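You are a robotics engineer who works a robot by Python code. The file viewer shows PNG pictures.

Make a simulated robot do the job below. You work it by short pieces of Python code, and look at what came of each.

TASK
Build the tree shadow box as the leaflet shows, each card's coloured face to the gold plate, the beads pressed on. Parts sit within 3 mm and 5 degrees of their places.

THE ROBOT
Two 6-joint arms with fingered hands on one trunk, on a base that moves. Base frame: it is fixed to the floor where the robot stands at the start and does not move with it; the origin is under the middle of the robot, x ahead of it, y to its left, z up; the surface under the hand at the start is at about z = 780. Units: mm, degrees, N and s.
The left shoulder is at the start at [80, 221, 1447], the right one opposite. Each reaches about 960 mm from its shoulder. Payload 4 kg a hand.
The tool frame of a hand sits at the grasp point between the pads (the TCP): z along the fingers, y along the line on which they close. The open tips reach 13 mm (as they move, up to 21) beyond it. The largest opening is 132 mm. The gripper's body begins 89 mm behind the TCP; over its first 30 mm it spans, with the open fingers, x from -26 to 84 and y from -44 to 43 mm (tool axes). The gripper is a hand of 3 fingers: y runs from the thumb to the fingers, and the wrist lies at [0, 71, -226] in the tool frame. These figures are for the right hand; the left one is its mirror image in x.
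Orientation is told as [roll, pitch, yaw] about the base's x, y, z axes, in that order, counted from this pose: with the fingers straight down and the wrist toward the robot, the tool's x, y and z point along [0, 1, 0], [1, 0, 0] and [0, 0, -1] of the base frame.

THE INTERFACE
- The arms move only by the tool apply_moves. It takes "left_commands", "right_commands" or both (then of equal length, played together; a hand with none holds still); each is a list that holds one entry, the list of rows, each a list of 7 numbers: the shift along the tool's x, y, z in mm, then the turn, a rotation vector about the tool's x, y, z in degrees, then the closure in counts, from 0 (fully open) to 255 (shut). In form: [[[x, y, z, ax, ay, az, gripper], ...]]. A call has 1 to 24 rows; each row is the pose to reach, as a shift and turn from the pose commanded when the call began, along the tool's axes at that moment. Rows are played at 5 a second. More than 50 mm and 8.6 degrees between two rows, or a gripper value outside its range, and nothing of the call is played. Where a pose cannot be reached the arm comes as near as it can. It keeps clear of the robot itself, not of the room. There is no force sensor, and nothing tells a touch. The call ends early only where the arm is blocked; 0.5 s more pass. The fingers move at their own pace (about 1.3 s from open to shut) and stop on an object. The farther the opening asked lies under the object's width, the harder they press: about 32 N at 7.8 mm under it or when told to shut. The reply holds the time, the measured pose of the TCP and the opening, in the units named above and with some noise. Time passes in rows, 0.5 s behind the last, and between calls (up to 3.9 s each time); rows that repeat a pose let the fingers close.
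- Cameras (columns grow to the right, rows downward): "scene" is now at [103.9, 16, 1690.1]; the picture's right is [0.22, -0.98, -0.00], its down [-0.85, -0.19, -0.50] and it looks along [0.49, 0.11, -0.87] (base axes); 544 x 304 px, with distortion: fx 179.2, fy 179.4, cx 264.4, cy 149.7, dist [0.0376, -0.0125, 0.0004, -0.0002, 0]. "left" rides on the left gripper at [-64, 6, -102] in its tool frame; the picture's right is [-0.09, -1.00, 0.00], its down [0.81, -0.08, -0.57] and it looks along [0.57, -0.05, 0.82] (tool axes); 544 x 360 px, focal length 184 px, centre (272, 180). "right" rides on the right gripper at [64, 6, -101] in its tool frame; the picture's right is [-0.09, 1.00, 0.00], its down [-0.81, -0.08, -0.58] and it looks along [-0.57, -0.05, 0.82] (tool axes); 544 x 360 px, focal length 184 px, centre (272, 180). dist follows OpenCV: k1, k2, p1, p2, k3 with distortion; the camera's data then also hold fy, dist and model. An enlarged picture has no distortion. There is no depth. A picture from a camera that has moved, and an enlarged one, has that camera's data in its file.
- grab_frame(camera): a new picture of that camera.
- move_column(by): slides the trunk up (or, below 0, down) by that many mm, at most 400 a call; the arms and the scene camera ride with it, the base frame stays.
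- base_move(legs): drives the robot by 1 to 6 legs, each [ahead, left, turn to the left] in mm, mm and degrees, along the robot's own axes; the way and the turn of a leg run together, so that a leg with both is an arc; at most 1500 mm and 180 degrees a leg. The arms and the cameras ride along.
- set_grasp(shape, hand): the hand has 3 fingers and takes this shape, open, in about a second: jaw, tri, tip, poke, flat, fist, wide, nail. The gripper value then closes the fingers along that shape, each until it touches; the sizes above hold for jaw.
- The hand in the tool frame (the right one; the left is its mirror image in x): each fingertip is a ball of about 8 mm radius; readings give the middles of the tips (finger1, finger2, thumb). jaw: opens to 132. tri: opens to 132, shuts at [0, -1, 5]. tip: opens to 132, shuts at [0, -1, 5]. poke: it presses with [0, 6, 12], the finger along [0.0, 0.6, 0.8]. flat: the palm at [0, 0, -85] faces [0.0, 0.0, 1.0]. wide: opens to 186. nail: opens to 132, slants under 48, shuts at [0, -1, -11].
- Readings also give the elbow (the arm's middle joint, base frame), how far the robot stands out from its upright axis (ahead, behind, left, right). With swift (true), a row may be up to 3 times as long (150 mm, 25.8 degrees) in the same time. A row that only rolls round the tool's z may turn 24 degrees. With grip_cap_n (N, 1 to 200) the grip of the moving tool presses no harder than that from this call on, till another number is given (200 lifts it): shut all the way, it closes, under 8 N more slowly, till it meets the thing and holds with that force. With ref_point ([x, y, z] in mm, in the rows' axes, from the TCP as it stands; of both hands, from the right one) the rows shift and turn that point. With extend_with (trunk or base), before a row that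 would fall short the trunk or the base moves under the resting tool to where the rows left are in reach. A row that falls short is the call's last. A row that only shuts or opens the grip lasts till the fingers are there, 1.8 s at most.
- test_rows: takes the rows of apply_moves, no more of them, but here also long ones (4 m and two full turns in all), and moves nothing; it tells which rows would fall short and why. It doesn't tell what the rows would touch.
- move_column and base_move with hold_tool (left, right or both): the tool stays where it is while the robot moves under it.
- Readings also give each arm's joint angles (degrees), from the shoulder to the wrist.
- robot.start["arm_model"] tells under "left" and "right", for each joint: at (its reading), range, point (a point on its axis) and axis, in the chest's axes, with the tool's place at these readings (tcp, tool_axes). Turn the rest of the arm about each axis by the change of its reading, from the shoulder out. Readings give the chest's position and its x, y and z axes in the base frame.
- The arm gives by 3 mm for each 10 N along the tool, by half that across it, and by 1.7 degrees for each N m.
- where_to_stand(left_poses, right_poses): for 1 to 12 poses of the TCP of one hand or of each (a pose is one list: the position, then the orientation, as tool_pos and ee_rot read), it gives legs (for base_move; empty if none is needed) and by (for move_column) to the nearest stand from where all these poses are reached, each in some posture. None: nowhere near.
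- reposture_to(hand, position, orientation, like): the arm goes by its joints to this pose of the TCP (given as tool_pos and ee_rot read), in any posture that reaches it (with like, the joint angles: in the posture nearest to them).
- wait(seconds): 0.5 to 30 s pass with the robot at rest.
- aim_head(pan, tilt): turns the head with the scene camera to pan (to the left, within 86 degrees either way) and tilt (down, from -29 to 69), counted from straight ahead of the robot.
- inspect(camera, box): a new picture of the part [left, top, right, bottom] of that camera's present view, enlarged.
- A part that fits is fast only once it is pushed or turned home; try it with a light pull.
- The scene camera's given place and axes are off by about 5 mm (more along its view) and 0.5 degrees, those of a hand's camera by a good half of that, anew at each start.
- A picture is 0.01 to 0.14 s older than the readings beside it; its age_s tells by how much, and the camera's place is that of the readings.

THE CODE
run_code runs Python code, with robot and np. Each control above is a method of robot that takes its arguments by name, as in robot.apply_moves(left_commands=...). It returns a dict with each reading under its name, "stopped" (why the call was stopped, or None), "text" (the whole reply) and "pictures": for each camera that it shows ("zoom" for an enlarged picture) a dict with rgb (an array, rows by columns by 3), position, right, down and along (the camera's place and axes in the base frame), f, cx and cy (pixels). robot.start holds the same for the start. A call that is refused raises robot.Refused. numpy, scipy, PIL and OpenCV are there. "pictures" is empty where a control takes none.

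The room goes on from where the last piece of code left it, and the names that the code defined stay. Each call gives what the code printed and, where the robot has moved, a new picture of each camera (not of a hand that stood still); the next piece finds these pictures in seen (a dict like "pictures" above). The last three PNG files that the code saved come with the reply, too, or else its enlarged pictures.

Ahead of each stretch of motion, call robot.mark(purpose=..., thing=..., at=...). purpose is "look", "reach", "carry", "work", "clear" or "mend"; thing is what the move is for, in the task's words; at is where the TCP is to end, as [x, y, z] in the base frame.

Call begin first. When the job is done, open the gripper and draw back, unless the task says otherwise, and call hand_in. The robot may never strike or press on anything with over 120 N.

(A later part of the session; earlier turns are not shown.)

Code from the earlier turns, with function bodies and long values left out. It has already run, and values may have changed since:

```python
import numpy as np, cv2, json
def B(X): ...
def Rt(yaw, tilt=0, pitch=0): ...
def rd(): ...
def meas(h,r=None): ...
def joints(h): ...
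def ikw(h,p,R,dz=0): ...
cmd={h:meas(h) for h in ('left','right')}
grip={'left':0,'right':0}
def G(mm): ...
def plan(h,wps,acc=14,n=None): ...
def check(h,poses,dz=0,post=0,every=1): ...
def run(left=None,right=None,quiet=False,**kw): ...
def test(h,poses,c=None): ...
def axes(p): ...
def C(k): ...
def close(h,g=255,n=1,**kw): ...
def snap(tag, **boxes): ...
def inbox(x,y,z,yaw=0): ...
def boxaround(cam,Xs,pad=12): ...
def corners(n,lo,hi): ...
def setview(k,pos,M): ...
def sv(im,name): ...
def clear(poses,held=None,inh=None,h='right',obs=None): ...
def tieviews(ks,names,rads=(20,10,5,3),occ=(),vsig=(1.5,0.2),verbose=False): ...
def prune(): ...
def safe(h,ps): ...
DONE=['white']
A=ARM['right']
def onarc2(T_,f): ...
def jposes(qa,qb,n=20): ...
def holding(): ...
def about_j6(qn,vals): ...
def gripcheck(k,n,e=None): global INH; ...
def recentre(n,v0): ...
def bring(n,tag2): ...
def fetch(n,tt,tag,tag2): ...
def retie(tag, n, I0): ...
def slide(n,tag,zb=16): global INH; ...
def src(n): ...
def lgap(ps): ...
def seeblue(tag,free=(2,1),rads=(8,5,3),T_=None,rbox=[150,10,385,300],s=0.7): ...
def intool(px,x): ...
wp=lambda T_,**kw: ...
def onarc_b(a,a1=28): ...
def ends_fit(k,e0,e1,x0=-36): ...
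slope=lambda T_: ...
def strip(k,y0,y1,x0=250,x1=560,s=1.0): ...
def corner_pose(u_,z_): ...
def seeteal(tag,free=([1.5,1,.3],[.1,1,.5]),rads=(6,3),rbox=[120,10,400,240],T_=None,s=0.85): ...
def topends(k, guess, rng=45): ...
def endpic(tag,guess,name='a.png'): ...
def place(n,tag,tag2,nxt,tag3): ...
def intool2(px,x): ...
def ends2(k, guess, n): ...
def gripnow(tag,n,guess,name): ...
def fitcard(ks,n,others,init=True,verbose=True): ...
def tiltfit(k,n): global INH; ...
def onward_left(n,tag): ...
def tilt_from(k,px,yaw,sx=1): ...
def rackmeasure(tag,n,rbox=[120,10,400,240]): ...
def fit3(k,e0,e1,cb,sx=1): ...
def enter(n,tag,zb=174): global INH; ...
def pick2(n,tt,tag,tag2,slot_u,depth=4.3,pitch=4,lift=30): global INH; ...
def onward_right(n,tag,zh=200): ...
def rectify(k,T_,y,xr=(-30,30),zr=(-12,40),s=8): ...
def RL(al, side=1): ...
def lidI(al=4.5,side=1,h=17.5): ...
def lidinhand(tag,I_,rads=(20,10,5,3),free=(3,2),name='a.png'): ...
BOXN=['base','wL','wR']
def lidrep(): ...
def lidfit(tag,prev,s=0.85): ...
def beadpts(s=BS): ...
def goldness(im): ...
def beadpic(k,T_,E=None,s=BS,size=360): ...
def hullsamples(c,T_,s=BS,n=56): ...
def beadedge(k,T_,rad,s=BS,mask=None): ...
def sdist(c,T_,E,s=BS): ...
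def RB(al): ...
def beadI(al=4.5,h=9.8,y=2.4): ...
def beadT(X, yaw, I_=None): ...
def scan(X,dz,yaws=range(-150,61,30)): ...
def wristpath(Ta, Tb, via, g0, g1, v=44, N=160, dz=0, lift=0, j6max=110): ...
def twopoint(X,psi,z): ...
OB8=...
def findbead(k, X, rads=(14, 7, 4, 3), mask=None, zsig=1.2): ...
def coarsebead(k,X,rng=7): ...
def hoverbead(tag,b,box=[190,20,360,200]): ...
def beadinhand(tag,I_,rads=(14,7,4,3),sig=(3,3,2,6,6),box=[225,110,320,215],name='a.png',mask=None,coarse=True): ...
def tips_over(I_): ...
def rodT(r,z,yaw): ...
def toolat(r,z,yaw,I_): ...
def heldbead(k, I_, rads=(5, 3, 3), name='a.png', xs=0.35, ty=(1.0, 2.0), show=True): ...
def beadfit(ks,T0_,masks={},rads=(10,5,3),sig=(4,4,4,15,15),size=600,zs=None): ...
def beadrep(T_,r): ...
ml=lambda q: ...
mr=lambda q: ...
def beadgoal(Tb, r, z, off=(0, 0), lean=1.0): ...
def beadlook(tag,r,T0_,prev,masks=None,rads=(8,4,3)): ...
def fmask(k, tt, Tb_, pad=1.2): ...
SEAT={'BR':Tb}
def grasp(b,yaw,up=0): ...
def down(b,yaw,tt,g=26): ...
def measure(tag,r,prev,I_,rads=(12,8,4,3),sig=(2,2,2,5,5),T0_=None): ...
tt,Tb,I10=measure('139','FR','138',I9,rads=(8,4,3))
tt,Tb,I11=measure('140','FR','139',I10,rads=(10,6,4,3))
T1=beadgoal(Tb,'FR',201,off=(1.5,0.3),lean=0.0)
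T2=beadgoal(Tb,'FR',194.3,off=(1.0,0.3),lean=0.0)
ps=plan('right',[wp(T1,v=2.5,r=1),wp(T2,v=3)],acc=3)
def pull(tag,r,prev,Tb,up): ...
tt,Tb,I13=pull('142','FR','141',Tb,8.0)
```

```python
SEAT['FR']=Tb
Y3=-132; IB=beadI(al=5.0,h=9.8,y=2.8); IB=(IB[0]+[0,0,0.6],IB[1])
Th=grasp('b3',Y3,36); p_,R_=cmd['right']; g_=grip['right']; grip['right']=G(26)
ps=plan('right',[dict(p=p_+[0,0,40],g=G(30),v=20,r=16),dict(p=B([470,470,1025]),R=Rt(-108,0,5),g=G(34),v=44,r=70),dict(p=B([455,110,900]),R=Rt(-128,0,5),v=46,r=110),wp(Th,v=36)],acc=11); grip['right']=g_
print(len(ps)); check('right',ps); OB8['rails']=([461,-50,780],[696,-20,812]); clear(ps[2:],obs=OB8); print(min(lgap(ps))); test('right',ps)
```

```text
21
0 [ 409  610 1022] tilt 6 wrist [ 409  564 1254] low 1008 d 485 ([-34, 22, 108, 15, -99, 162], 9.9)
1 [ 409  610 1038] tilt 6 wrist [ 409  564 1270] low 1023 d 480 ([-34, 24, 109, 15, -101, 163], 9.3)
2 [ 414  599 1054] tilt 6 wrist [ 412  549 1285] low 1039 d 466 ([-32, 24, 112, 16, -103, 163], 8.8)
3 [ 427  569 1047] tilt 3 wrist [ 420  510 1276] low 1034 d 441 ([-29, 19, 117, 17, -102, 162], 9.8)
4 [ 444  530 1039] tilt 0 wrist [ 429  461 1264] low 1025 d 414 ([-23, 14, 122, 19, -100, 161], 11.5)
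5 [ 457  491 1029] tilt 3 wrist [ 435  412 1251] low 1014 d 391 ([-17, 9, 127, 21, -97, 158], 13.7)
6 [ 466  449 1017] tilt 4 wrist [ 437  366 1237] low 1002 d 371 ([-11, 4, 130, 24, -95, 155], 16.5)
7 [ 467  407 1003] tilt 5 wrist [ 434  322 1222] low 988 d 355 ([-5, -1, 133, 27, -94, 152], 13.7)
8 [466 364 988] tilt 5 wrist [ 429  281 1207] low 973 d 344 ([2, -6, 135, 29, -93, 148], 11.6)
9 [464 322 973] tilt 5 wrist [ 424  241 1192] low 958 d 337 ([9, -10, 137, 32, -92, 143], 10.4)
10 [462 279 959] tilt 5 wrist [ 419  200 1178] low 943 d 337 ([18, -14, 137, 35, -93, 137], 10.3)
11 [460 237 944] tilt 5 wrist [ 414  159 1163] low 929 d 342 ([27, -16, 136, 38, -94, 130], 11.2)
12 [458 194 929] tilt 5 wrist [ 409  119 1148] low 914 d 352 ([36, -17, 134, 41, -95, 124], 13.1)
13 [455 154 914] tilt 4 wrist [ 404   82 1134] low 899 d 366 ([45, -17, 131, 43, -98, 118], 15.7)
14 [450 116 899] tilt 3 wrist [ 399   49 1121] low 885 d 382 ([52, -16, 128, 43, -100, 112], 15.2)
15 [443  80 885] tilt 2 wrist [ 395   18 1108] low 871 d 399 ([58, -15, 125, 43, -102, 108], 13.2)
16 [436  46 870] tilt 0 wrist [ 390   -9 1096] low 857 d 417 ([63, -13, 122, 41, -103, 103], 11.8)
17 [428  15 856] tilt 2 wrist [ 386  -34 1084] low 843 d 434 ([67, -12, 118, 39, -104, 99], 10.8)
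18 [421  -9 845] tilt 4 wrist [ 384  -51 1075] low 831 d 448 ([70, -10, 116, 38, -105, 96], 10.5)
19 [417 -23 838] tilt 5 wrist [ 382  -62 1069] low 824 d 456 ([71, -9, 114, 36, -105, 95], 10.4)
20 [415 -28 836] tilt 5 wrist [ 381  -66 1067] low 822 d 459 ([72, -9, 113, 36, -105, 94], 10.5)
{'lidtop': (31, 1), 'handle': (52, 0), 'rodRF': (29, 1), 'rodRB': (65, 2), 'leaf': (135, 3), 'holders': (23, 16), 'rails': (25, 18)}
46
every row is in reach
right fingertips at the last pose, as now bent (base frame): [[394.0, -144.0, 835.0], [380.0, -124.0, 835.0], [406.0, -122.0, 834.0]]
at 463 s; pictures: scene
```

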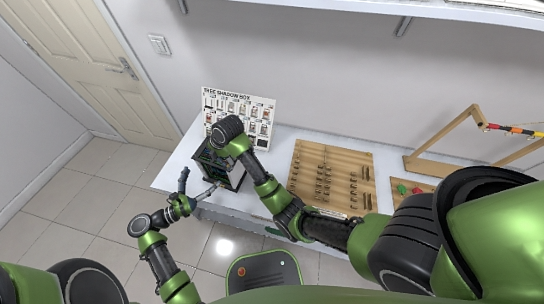

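```python
robot.mark(purpose='clear',thing='bead',at=[float(x) for x in p_+[0,0,40]])
close('right',G(26),grip_cap_n=8,quiet=True); print(rd()['right_opening']); safe('right',ps)
robot.mark(purpose='reach',thing='bead',at=[float(x) for x in grasp('b3',Y3)[0]])
run(right=ps)
k,tt,pic=hoverbead('143','b3')
def seated(tag,prev,rs):
    snap(tag,left=boxaround('left',corners('base',(-75,-100,0),(75,100,245)))); k='l'+tag; c=C('l'+prev); setview(k,c['position'],axes(c)); tieviews([k],BOXN+['lid'],occ=DONE,rads=(5,3),vsig=(1.8,0.15)); out=[]
    for r in rs:
        Tz,pics=beadfit([k],SEAT[r],rads=(4,3),sig=(.3,1,3,5,5),size=500); beadrep(Tz,r); out+=pics
    return out
sv(np.hstack([pic]+seated('143','142',['BR','FR'])),'a.png')
```

```text
24.6
right uv [417.08 -27.23 837.4 ] err [1.61 0.56 1.36] rot err [-0.15  0.13 -0.6 ] open 32.3 q [  71.3   -8.8  112.9   36.  -103.9   94.7]
t 469.0 chest z 1398.9 stopped None
seen at [414.55 -29.13 784.08] n 56 med 0.29 tool [415.82 -28.3  838.72] off [ 0.36 -0.51  2.69]
{'l143': (56, np.float64(0.24))} sd [0.33 0.14 0.08 0.35 0.38]
BR bead bottom vs rod (box axes) [  0.74  -0.02 199.26] lean x,y [-0.98  0.28]
{'l143': (56, np.float64(0.23))} sd [0.24 0.14 0.1  0.28 0.38]
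FR bead bottom vs rod (box axes) [ -0.64   0.57 199.68] lean x,y [0.38 0.31]
at 469 s; pictures: scene, right, a.png
```

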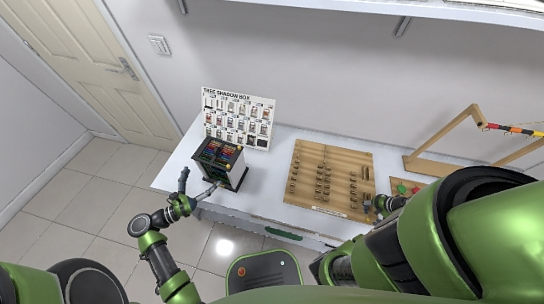

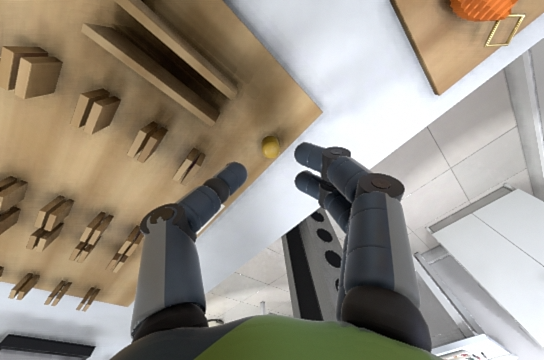

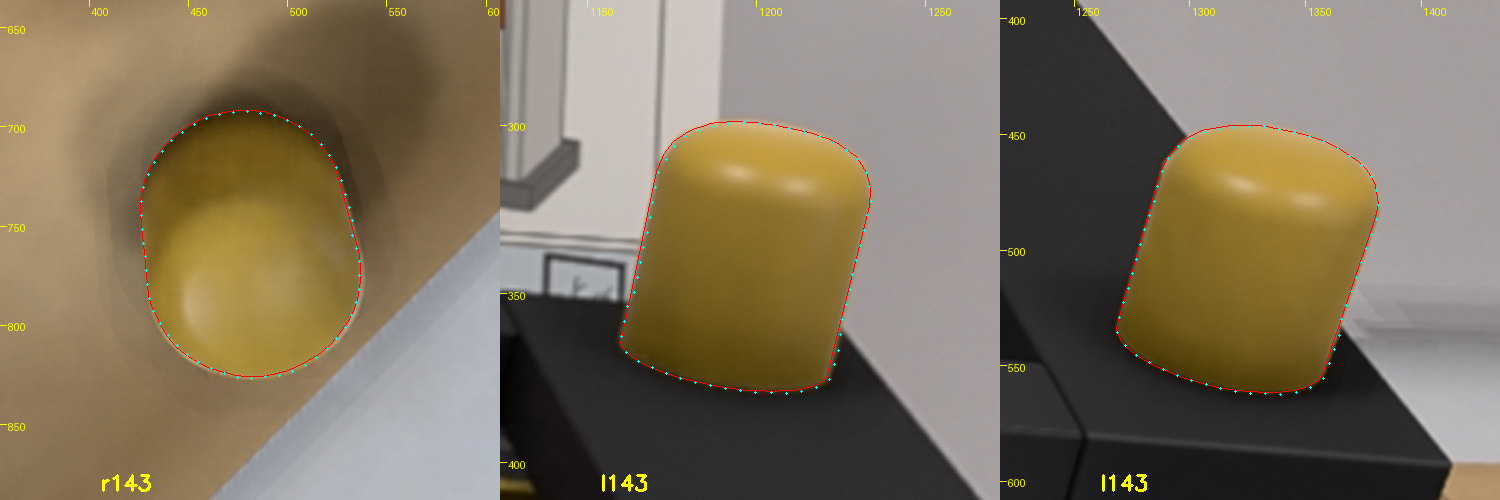

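```python
tt=(tt[0]-np.array([0,0,1.1])-tt[1]@np.array([1.5,0.8,0]),tt[1])
down('b3',Y3,tt)
I5=beadinhand('144',IB,sig=(3,3,2,1,0.5))
```

```text
right uv [415.55 -27.32 801.6 ] err [-0.12  1.58  3.08] rot err [-0.14 -0.01 -0.59] open 25.0 q [ 71.5  -9.3 107.3  35.3 -99.1  90.9]
t 470.7 chest z 1398.9 stopped None
144 bead mid in hand [0.69 1.62 6.11] tilt [ 5.37 -0.08] n 56 med 0.26
at 471 s; pictures: scene, right, a.png
```

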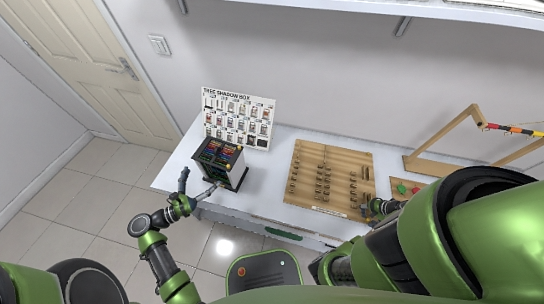

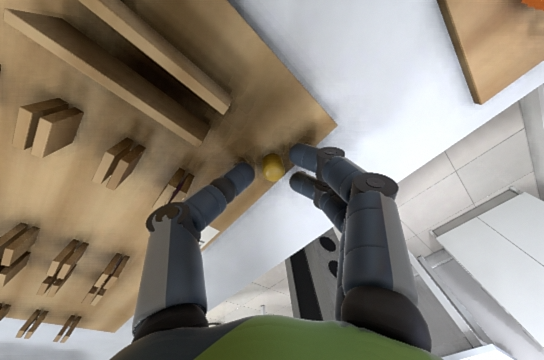

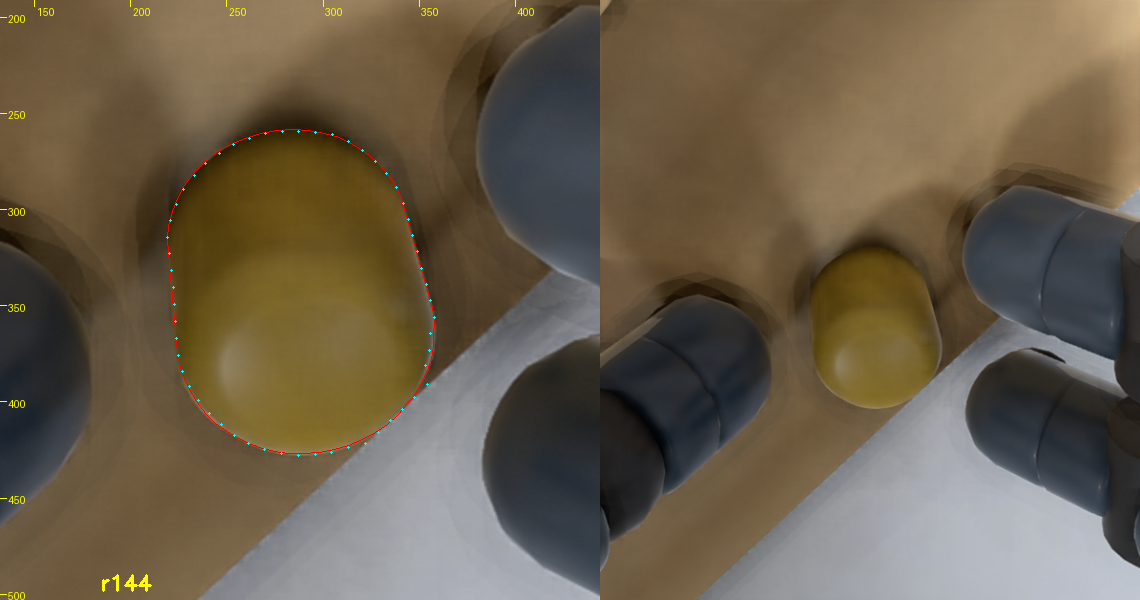

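```python
p_,R_=cmd['right']; Tg=(p_+R_@np.array([0.8,-1.0,0.2]),R_)
run(right=[(Tg[0],Tg[1],grip['right']),(Tg[0],Tg[1],255)],grip_cap_n=8)
print(rd()['right_fingertips'])
prune(); snap('145',right=[225,110,320,215]); Ib,pa=heldbead('r145',beadI(5,9.8,3.0),rads=(10,6,3,3),ty=(0,2)); print(tips_over(Ib))
INH=Ib; Tp=cmd['right']
for yaw in (-75,-85,-95):
    T_=toolat('FL',196,yaw,Ib); print(yaw,lgap([(*T_,G(30))])); clear([(*T_,G(30))],obs={'handle':OB8['handle']}); check('right',[(*T_,255)])
```

```text
right uv [418.17 -27.47 802.2 ] err [1.25 1.23 3.96] rot err [-0.14 -0.01 -0.59] open 6.7 q [ 71.3  -9.2 107.1  35.3 -98.9  91. ]
t 472.2 chest z 1398.8 stopped None
[[11.3, 11.9, 5.3], [-11.9, 8.8, 4.5], [0.5, -11.4, 4.2]]
r145 mid [0.26 3.12 6.24] tilt [6.51 0.83] n 28 med 0.25
[3.6 4.3 2.2]
-75 [48]
{'handle': (29, 0)}
0 [ 427  775 1012] tilt 7 wrist [ 442  733 1244] low 999 d 647 ([-39, 46, 64, 22, -85, 142], 30.2)
-85 [44]
{'handle': (27, 0)}
0 [ 428  775 1012] tilt 7 wrist [ 435  731 1244] low 999 d 643 ([-40, 45, 66, 17, -82, 151], 20.6)
-95 [40]
{'handle': (27, 0)}
0 [ 429  775 1012] tilt 7 wrist [ 428  730 1244] low 999 d 639 ([-40, 44, 67, 12, -80, 161], 10.8)
at 472 s; pictures: scene, right, a.png
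```

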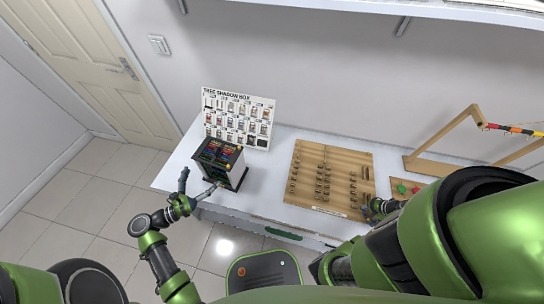

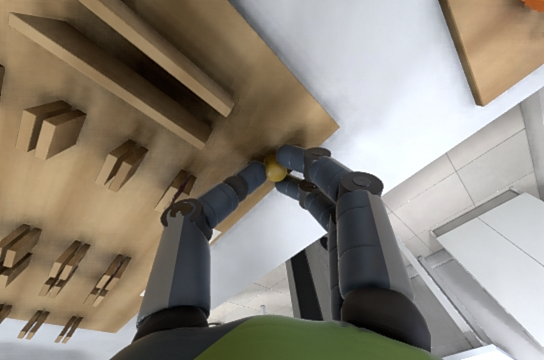

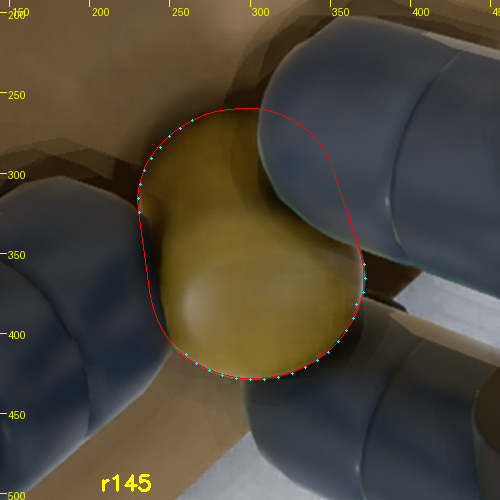

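```python
OB8['beadFR']=([400,601,780],[419,620,1016]); OB8['beadBR']=([503,589,780],[522,608,1016]); del OB8['rodRF'],OB8['rodRB']
Th=toolat('FL',227,-87,Ib); Th=(Th[0]+B([0,-2,0]),Th[1])
ps=plan('right',[dict(p=Tp[0]+[0,0,14],v=9,r=8),dict(p=Tp[0]+B([25,60,110]),R=Rt(-130,0,5),v=40,r=70),dict(p=B([475,450,1050]),R=Rt(-106,0,5),v=46,r=110),dict(p=B([432,690,1064]),R=Rt(-92,0,6),v=42,r=50),wp(Th,v=28)],acc=10)
print(len(ps)); check('right',ps); clear(ps[2:],obs=OB8); print(lgap(ps)); test('right',ps)
```

```text
25
0 [417 -29 803] tilt 5 wrist [ 383  -67 1035] low 791 d 485 ([71, -9, 108, 35, -100, 91], 15.2)
1 [418 -26 816] tilt 5 wrist [ 383  -65 1047] low 803 d 475 ([71, -9, 110, 36, -101, 92], 13.6)
2 [423 -14 835] tilt 3 wrist [ 383  -60 1064] low 823 d 460 ([70, -9, 113, 38, -103, 95], 11.6)
3 [430   3 863] tilt 0 wrist [ 383  -52 1088] low 850 d 439 ([69, -10, 117, 42, -106, 99], 9.1)
4 [438  29 893] tilt 3 wrist [ 385  -35 1115] low 880 d 413 ([67, -10, 122, 46, -108, 104], 7.3)
5 [444  64 918] tilt 5 wrist [ 389   -6 1137] low 904 d 387 ([62, -12, 127, 48, -108, 109], 7.2)
6 [448 107 934] tilt 5 wrist [ 395   33 1153] low 920 d 364 ([55, -13, 132, 47, -106, 114], 8.9)
7 [451 150 948] tilt 5 wrist [ 402   74 1167] low 935 d 345 ([46, -14, 135, 45, -104, 120], 11.0)
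8 [455 194 963] tilt 5 wrist [ 409  116 1182] low 949 d 331 ([37, -14, 138, 43, -102, 126], 9.3)
9 [458 237 978] tilt 5 wrist [ 415  157 1197] low 964 d 323 ([27, -12, 139, 40, -100, 133], 7.9)
10 [462 280 993] tilt 5 wrist [ 422  199 1212] low 979 d 321 ([18, -10, 140, 37, -100, 139], 7.5)
11 [ 465  324 1007] tilt 5 wrist [ 429  241 1226] low 994 d 325 ([9, -6, 139, 34, -100, 145], 8.2)
12 [ 468  367 1022] tilt 5 wrist [ 436  283 1241] low 1008 d 335 ([2, -1, 137, 32, -100, 149], 10.1)
13 [ 469  411 1034] tilt 5 wrist [ 441  325 1253] low 1020 d 350 ([-5, 4, 134, 29, -100, 153], 12.8)
14 [ 468  454 1043] tilt 5 wrist [ 443  367 1262] low 1030 d 369 ([-11, 8, 131, 27, -100, 155], 15.3)
15 [ 464  497 1050] tilt 5 wrist [ 444  408 1269] low 1037 d 391 ([-16, 12, 127, 25, -99, 157], 15.4)
16 [ 459  539 1055] tilt 5 wrist [ 442  449 1273] low 1041 d 414 ([-21, 15, 122, 24, -97, 158], 14.3)
17 [ 452  580 1058] tilt 6 wrist [ 438  489 1276] low 1044 d 440 ([-25, 19, 117, 23, -95, 158], 13.8)
18 [ 444  622 1060] tilt 6 wrist [ 435  529 1278] low 1046 d 467 ([-28, 23, 112, 22, -93, 158], 13.7)
19 [ 437  662 1062] tilt 6 wrist [ 432  570 1280] low 1048 d 497 ([-32, 27, 105, 21, -91, 158], 14.0)
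20 [ 433  698 1059] tilt 3 wrist [ 431  614 1281] low 1046 d 532 ([-34, 31, 97, 20, -89, 157], 14.7)
21 [ 430  729 1054] tilt 0 wrist [ 432  658 1280] low 1041 d 570 ([-37, 36, 88, 19, -88, 156], 15.6)
22 [ 429  754 1048] tilt 4 wrist [ 433  697 1278] low 1035 d 605 ([-38, 41, 78, 17, -87, 155], 16.6)
23 [ 428  768 1044] tilt 6 wrist [ 434  720 1276] low 1031 d 626 ([-39, 45, 72, 16, -86, 155], 17.3)
24 [ 428  773 1043] tilt 7 wrist [ 434  729 1275] low 1030 d 634 ([-40, 46, 69, 16, -86, 154], 17.5)
{'lidtop': (27, 22), 'handle': (14, 18), 'leaf': (135, 13), 'holders': (28, 0), 'rails': (29, 0), 'beadFR': (30, 16), 'beadBR': (46, 15)}
[593, 590, 580, 566, 545, 511, 469, 426, 385, 345, 306, 270, 238, 208, 181, 153, 124, 100, 87, 86, 81, 59, 47, 44, 43]
every row is in reach
right fingertips at the last pose, as now bent (base frame): [[622.0, 630.0, 1039.0], [599.0, 637.0, 1039.0], [615.0, 655.0, 1038.0]]
at 472 s; pictures: scene
```

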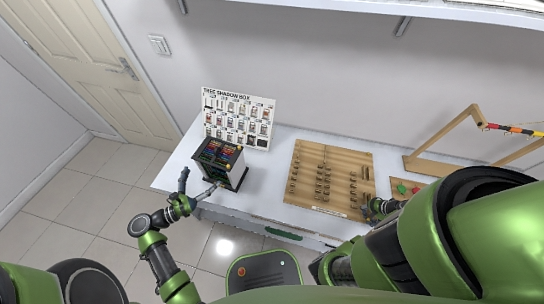

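```python
ps=plan('right',[dict(p=Tp[0]+[0,0,14],v=10,r=8),dict(p=Tp[0]+B([25,70,105]),R=Rt(-133,0,5),v=44,r=70),dict(p=B([470,440,1048]),R=Rt(-107,0,5),v=47,r=110),dict(p=B([422,690,1066]),R=Rt(-92,0,6),v=46,r=50),wp(Th,v=32)],acc=10.5)
print(len(ps)); check('right',ps,every=4); clear(ps[2:],obs=OB8); print(min(lgap(ps))); safe('right',ps); assert len(ps)<=24
robot.mark(purpose='carry',thing='bead',at=[float(x) for x in toolat('FL',199,-87,Ib)[0]])
run(right=ps); print(rd()['right_fingertips'])
tt,Tb,I9=measure('146','FL','143',Ib)
```

```text
24
0 [417 -29 804] tilt 5 wrist [ 383  -67 1035] low 791 d 485 ([71, -9, 108, 35, -100, 91], 15.2)
4 [439  41 893] tilt 3 wrist [ 382  -21 1114] low 880 d 405 ([65, -12, 124, 45, -105, 106], 10.2)
8 [454 210 965] tilt 5 wrist [ 406  134 1184] low 951 d 326 ([33, -15, 139, 41, -99, 130], 8.4)
12 [ 465  385 1026] tilt 5 wrist [ 433  300 1245] low 1013 d 337 ([-1, 0, 137, 30, -100, 151], 10.4)
16 [ 446  564 1057] tilt 5 wrist [ 431  473 1275] low 1043 d 424 ([-24, 17, 120, 22, -96, 159], 13.1)
20 [ 425  728 1055] tilt 0 wrist [ 426  656 1281] low 1042 d 566 ([-37, 36, 89, 18, -89, 157], 15.1)
23 [ 428  773 1043] tilt 7 wrist [ 434  729 1275] low 1030 d 634 ([-40, 46, 69, 16, -86, 154], 17.5)
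{'lidtop': (27, 21), 'handle': (18, 17), 'leaf': (143, 13), 'holders': (26, 0), 'rails': (29, 0), 'beadFR': (28, 15), 'beadBR': (56, 15)}
43
right uv [ 432.62  775.55 1042.1 ] err [ 4.51  2.1  -0.68] rot err [-0.29 -0.05 -0.34] open 6.7 q [-39.4  46.2  68.7  15.9 -85.3 154.4]
t 477.6 chest z 1399.2 stopped None
[[11.3, 11.9, 5.3], [-12.2, 8.0, 4.8], [0.0, -12.3, 2.7]]
r146/base n=11 in=1 med=1.44 | r146/wL n=26 in=25 med=0.22 | r146/wR n=11 in=9 med=0.36 | r146/lid n=63 in=50 med=0.38
r146 [ 1.67  0.65  0.04 -0.05  0.08  0.09]
true tool off [2.84 1.31 0.09] left cam moved [-0.41  1.04 -0.29]
{'l146': (14, np.float64(0.35)), 'r146': (24, np.float64(0.25))} sd [0.02 0.02 0.03 0.23 0.31]
FL bead bottom vs rod (box axes) [  3.94  -0.56 227.32] lean x,y [-2.06  2.26]
in hand [0.98 3.05 6.02] [4.28 2.49] [2.7 4.  4. ]
at 478 s; pictures: scene, right, a.png
```

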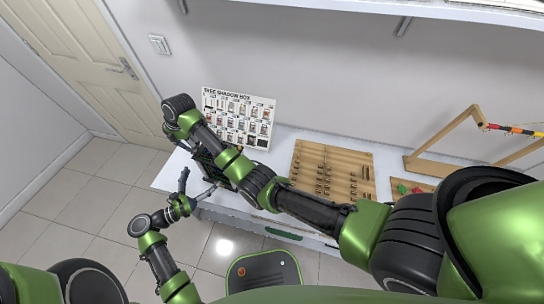

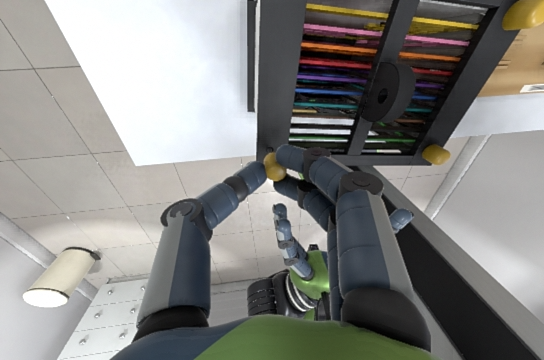

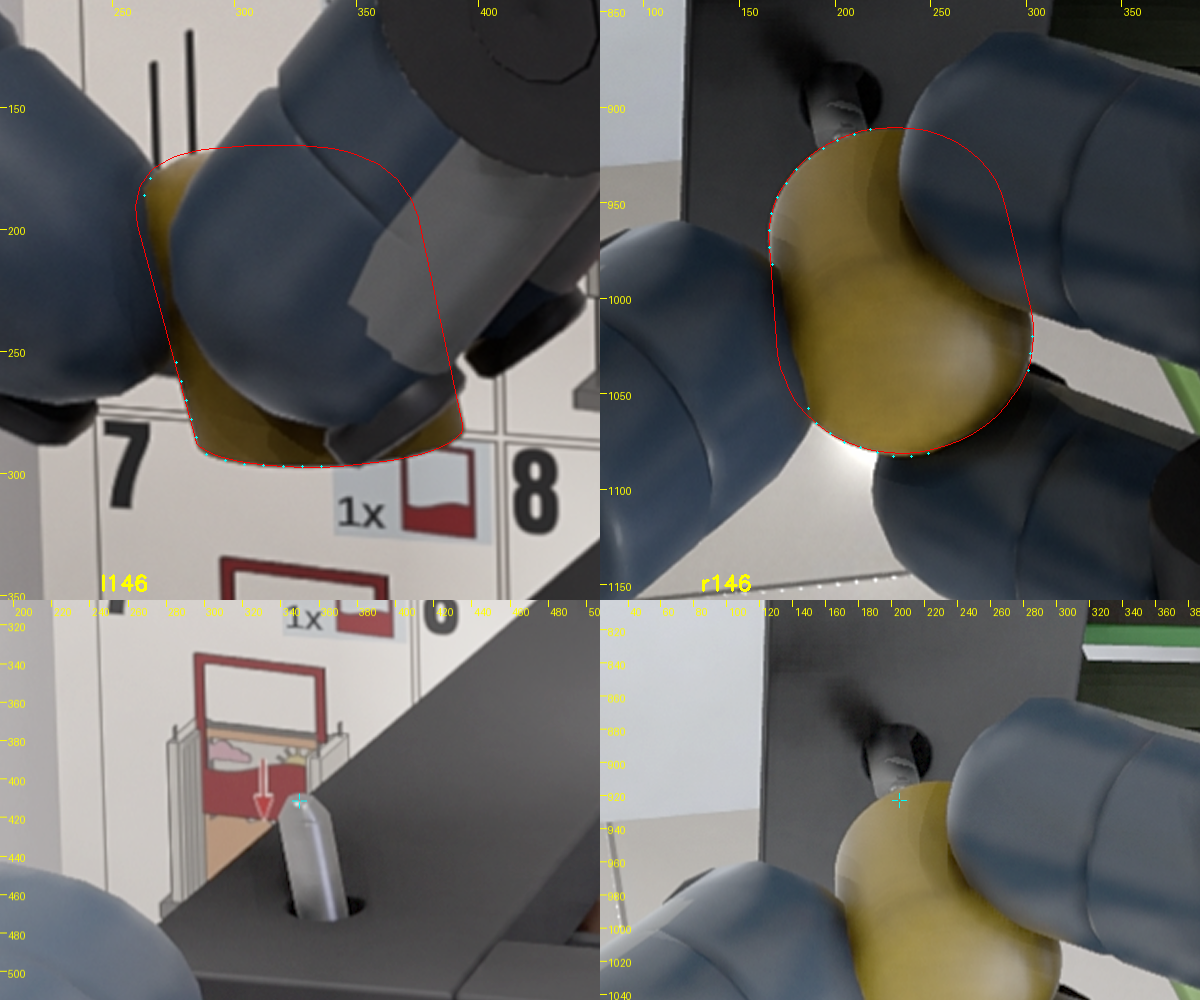

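```python
Tg=beadgoal(Tb,'FL',211.8,off=(0.0,-0.1),lean=0.9)
ps=plan('right',[wp(Tg,v=9)],acc=6); print(len(ps)); safe('right',ps); print(min(lgap(ps)))
run(right=ps); print(rd()['right_fingertips'])
tt,Tb,I10=measure('147','FL','146',I9,rads=(8,4,3))
```

```text
4
37
right uv [ 429.87  777.43 1027.2 ] err [ 5.18  3.65 -0.27] rot err [-0.4  -0.14 -0.38] open 6.8 q [-38.9  44.3  69.2  18.2 -82.8 154.1]
t 478.8 chest z 1399.2 stopped None
[[11.3, 11.9, 5.3], [-12.2, 8.0, 4.8], [0.0, -12.3, 2.7]]
r147/base n=17 in=6 med=1.06 | r147/wL n=18 in=17 med=0.17 | r147/wR n=10 in=5 med=0.76 | r147/lid n=47 in=35 med=0.43
r147 [ 1.73  0.92  1.62 -0.07  0.11 -0.01]
true tool off [2.81 2.31 0.07] left cam moved [ 0.13  0.39 -0.05]
{'l147': (14, np.float64(0.3)), 'r147': (23, np.float64(0.25))} sd [0.02 0.02 0.03 0.2  0.31]
FL bead bottom vs rod (box axes) [ -0.02   0.87 211.9 ] lean x,y [-0.6   0.58]
in hand [1.04 3.01 5.94] [4.07 2.73] [2.6 3.9 4. ]
at 479 s; pictures: scene, right, a.png
```

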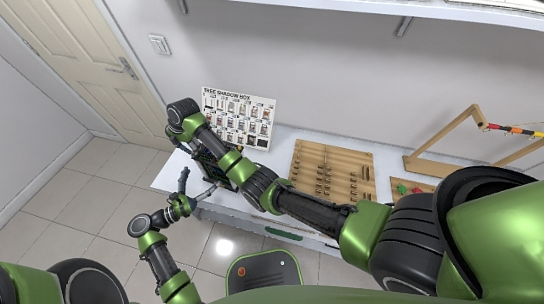

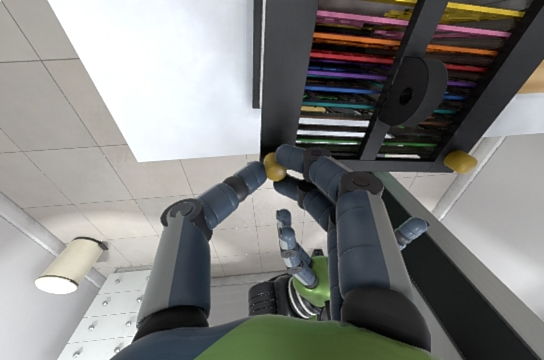

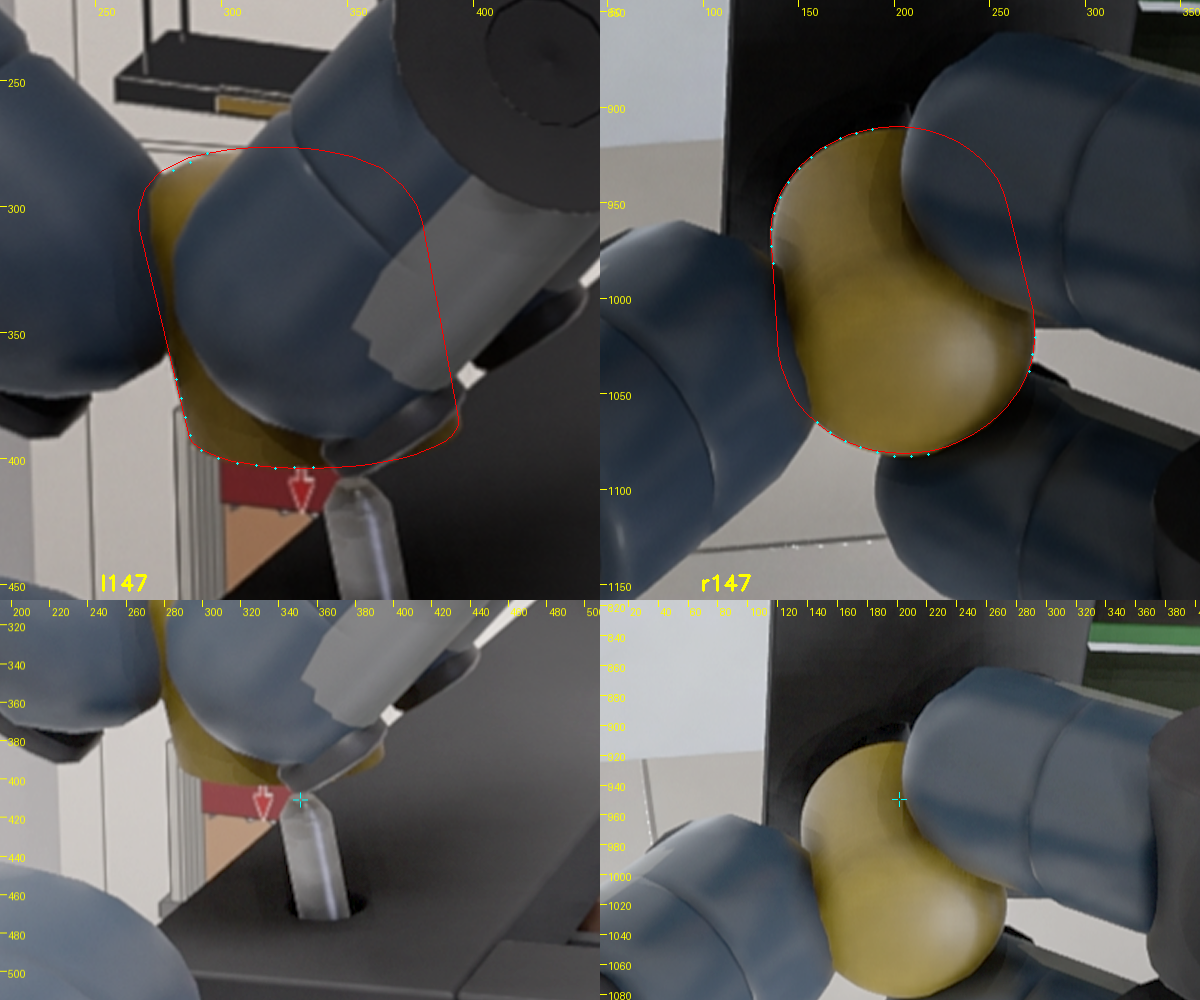

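```python
T1=beadgoal(Tb,'FL',210.4,off=(0.35,-0.35),lean=0.0); T2=beadgoal(Tb,'FL',203.5,off=(0.35,-0.35),lean=0.0)
ps=plan('right',[wp(T1,v=2,r=0.6),wp(T2,v=3)],acc=2.5); print(len(ps)); safe('right',ps)
run(right=ps); print(rd()['right_fingertips'])
tt,Tb,I11=measure('148','FL','147',I10,rads=(10,6,4,3))
```

```text
5
right uv [ 429.36  776.99 1018.6 ] err [ 4.45  4.47 -0.47] rot err [-0.4  -0.14 -0.38] open 6.8 q [-38.8  43.7  68.8  18.3 -81.8 153.7]
t 480.4 chest z 1399.2 stopped None
[[11.3, 11.9, 5.3], [-12.2, 8.0, 4.8], [0.0, -12.3, 2.7]]
r148/base n=16 in=7 med=1.05 | r148/wL n=19 in=18 med=0.14 | r148/wR n=9 in=7 med=0.49 | r148/lid n=42 in=29 med=0.53
r148 [0.86 1.87 0.88 0.   0.07 0.05]
true tool off [ 2.75  2.65 -0.27] left cam moved [ 0.08 -0.11 -0.04]
{'l148': (15, np.float64(0.27)), 'r148': (24, np.float64(0.23))} sd [0.02 0.02 0.02 0.2  0.35]
FL bead bottom vs rod (box axes) [  0.57   0.1  203.13] lean x,y [-2.78 -0.55]
in hand [0.98 3.08 5.98] [4.74 5.06] [2.3 4.5 3.9]
at 480 s; pictures: scene, right, a.png
```

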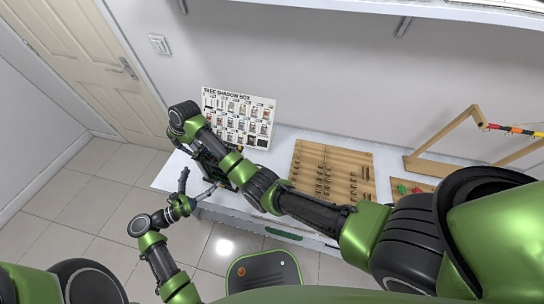

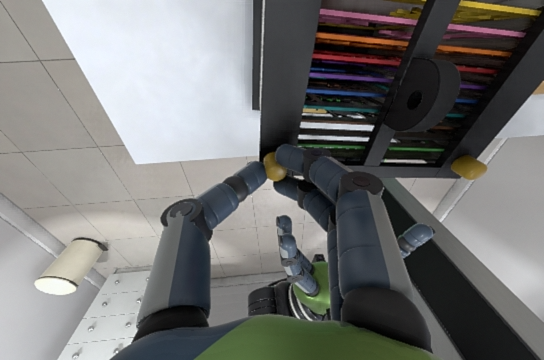

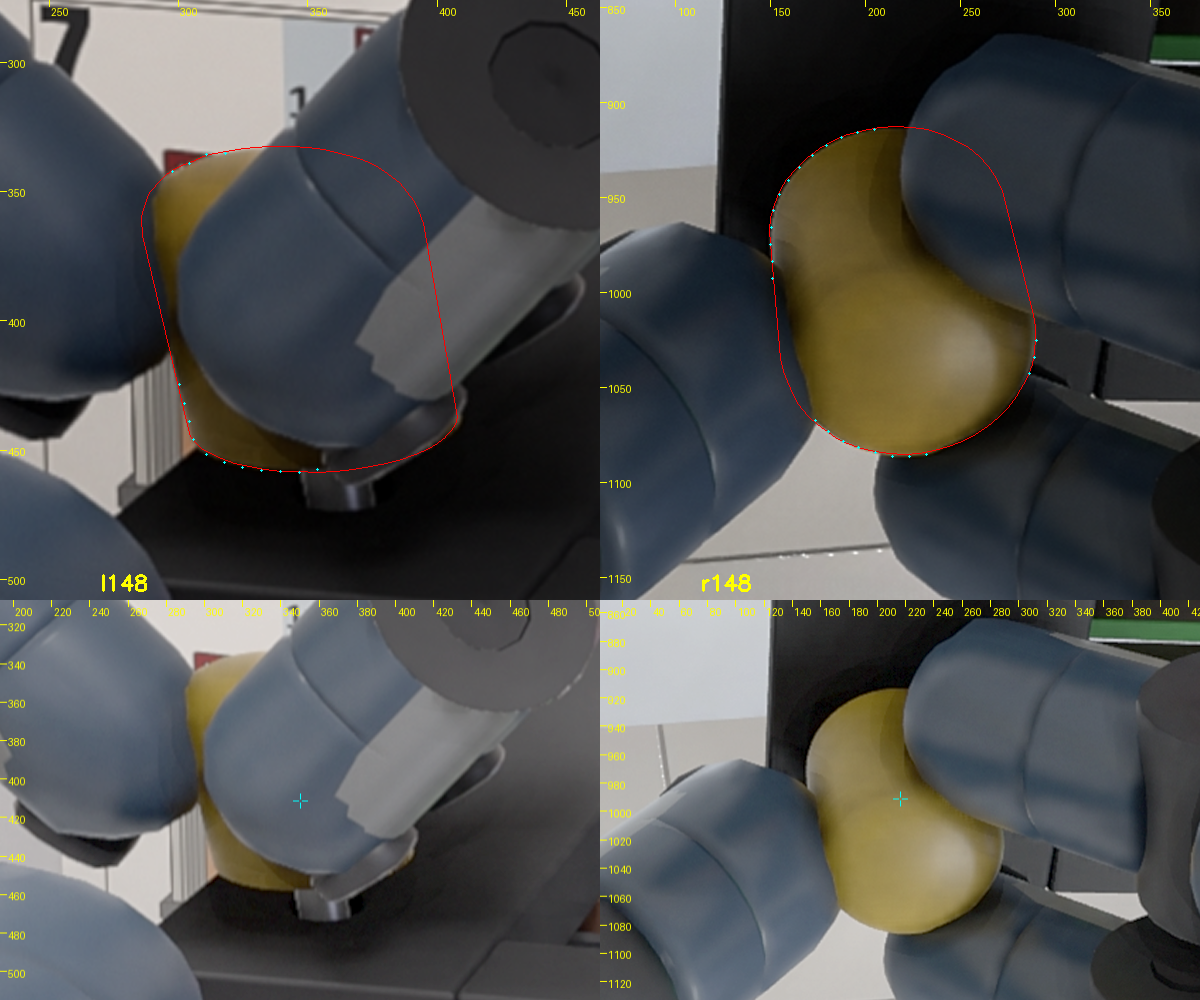

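```python
T1=beadgoal(Tb,'FL',200.5,off=(1.2,0.2),lean=0.0); T2=beadgoal(Tb,'FL',194.3,off=(0.8,0.2),lean=0.0)
robot.mark(purpose='work',thing='bead',at=[float(x) for x in T2[0]])
ps=plan('right',[wp(T1,v=2.5,r=1),wp(T2,v=3)],acc=3); print(len(ps)); safe('right',ps)
run(right=ps,grip_cap_n=14); print(rd()['right_fingertips'])
tt,Tb,I12=measure('149','FL','148',I11,rads=(10,6,4,3),T0_=inbox(-51.4,82,199.4))
```

```text
5
right uv [ 430.52  776.87 1013.4 ] err [5.38 4.28 3.16] rot err [-0.09 -0.22 -0.27] open 5.5 q [-38.8  43.4  68.4  18.5 -81.  153.4]
t 481.6 chest z 1399.3 stopped None
[[11.3, 11.9, 5.3], [-11.9, 7.0, 5.0], [-0.2, -9.1, 2.7]]
r149/base n=16 in=7 med=1.03 | r149/wL n=19 in=17 med=0.12 | r149/wR n=11 in=8 med=0.87 | r149/lid n=36 in=26 med=0.27
r149 [ 0.84  0.62  0.81 -0.08  0.12  0.01]
true tool off [2.68 2.97 3.99] left cam moved [-0.35 -0.03  0.07]
{'l149': (5, np.float64(0.1)), 'r149': (26, np.float64(0.25))} sd [0.03 0.02 0.03 0.27 0.4 ]
FL bead bottom vs rod (box axes) [  0.47   0.27 199.12] lean x,y [-0.01 -1.04]
in hand [1.14 3.51 5.42] [5.63 1.89] [2.3 3.1 3.4]
at 482 s; pictures: scene, right, a.png
```

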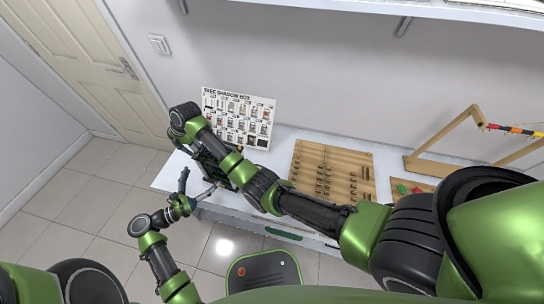

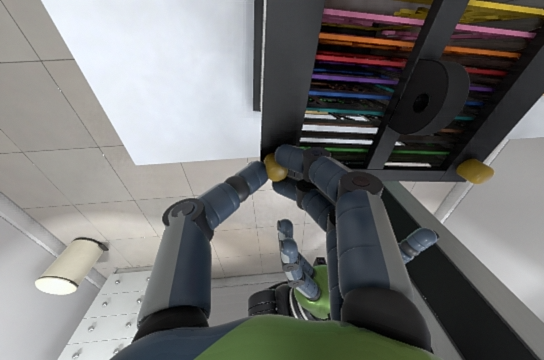

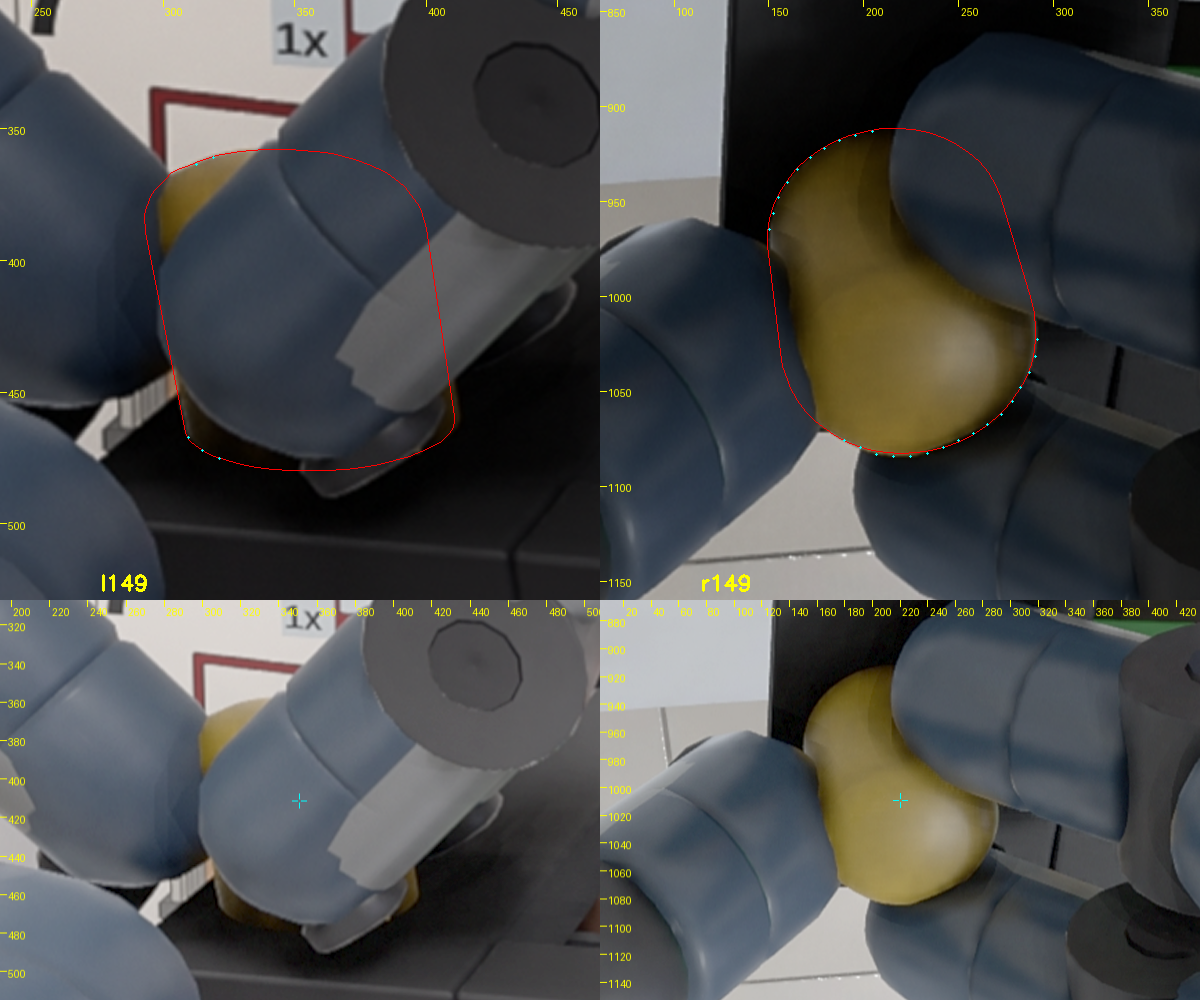

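```python
tt,Tb,I13=pull('150','FL','149',Tb,7.6)
```

```text
right uv [ 430.17  775.85 1016.9 ] err [ 4.62  3.26 -0.94] rot err [-0.3  -0.13 -0.38] open 7.3 q [-38.7  43.5  68.9  18.4 -81.7 153.6]
t 483.2 chest z 1399.2 stopped None
[[11.3, 11.9, 5.3], [-11.7, 9.2, 4.8], [0.2, -11.6, 3.8]]
r150/base n=18 in=9 med=0.99 | r150/wL n=17 in=17 med=0.12 | r150/wR n=10 in=7 med=0.92 | r150/lid n=39 in=24 med=0.54
r150 [ 0.29  2.08 -0.37 -0.01  0.1   0.06]
true tool off [ 3.04  1.89 -0.33] left cam moved [0.27 0.14 0.03]
{'l150': (17, np.float64(0.35)), 'r150': (19, np.float64(0.16))} sd [0.02 0.02 0.03 0.24 0.33]
FL bead bottom vs rod (box axes) [  0.55   0.29 199.17] lean x,y [-0.02 -1.86]
in hand [0.62 2.26 8.6 ] [6.63 2.05] [5.7 6.9 5. ]
at 483 s; pictures: scene, right, a.png
```

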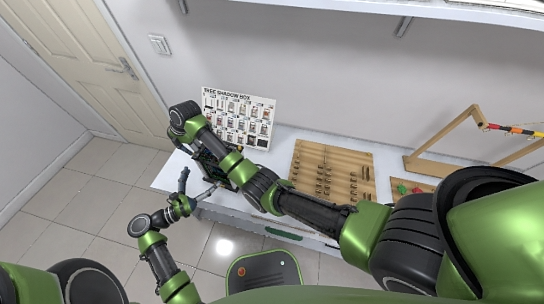

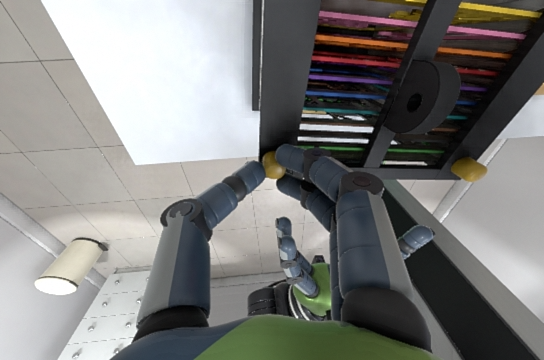

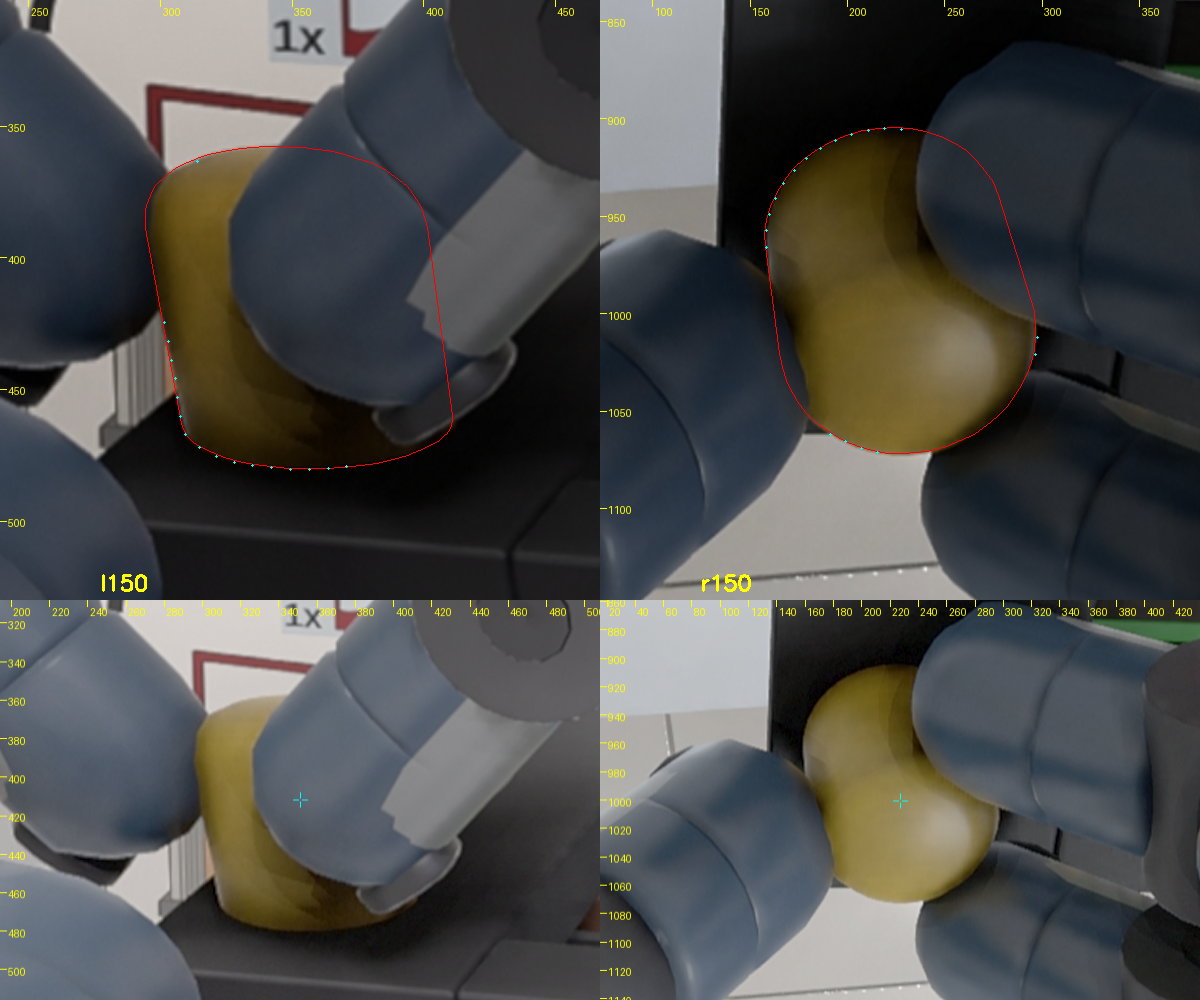

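```python
SEAT['FL']=Tb
for dz in (0,-50,-70,-90,-110):
    s=ikw('left',*meas('left'),dz); print('dz',dz,'left',None if s[0] is None else np.round(s[0][0]),round(s[1]))
    for yaw in (-150,-170,-185):
        s=ikw('right',*grasp('b4',yaw),dz); s2=ikw('right',*grasp('b4',yaw,36-dz),0); print('   b4',yaw,None if s[0] is None else np.round(s[0][0]),round(s[1]),None if s2[0] is None else np.round(s2[0][0]))
    for yaw in (-87,-100):
        s=ikw('right',*toolat('BL',199,yaw,IB),dz); print('   BL',yaw,None if s[0] is None else np.round(s[0][0]),round(s[1]))
print(joints('left'))
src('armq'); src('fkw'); print([n for n in dir(A) if not n.startswith('__')])
```

```text
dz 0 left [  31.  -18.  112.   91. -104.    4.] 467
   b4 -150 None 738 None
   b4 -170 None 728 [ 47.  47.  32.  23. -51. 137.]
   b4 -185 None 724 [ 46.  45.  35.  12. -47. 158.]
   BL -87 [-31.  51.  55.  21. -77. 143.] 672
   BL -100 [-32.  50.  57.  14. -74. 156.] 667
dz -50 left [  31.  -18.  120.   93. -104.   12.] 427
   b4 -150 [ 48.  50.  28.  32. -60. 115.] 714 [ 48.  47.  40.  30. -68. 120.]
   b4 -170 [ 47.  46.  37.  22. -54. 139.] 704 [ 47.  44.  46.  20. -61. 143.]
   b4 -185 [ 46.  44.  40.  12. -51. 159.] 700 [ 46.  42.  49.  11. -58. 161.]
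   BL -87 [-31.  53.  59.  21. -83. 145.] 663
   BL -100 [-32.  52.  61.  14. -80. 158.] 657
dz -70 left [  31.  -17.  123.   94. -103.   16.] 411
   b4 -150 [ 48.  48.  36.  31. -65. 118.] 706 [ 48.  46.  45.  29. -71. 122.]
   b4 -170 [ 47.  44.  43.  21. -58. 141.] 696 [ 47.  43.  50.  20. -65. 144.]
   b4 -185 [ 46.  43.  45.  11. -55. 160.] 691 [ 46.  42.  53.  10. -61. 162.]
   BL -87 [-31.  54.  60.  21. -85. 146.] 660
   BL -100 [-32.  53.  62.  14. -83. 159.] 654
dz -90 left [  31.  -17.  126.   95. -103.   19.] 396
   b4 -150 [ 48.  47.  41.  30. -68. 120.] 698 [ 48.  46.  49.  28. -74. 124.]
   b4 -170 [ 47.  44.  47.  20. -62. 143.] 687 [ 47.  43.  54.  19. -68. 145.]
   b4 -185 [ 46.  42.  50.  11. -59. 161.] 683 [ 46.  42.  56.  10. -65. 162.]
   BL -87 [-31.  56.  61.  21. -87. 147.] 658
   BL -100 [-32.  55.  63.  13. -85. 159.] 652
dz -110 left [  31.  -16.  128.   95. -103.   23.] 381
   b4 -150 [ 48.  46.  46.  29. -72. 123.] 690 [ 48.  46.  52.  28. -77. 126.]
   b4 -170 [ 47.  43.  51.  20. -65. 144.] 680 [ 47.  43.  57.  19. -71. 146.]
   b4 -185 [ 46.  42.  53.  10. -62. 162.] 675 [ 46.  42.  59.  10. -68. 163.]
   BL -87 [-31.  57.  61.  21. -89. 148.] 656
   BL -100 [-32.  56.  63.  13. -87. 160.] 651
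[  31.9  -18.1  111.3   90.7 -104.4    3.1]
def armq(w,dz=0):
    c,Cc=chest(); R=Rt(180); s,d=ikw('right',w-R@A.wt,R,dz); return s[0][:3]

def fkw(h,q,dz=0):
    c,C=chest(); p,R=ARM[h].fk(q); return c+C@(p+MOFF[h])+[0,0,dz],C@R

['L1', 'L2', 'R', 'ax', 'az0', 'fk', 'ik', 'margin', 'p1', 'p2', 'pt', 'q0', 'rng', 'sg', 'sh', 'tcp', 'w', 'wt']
at 483 s; pictures: none, as the robot has not moved
```

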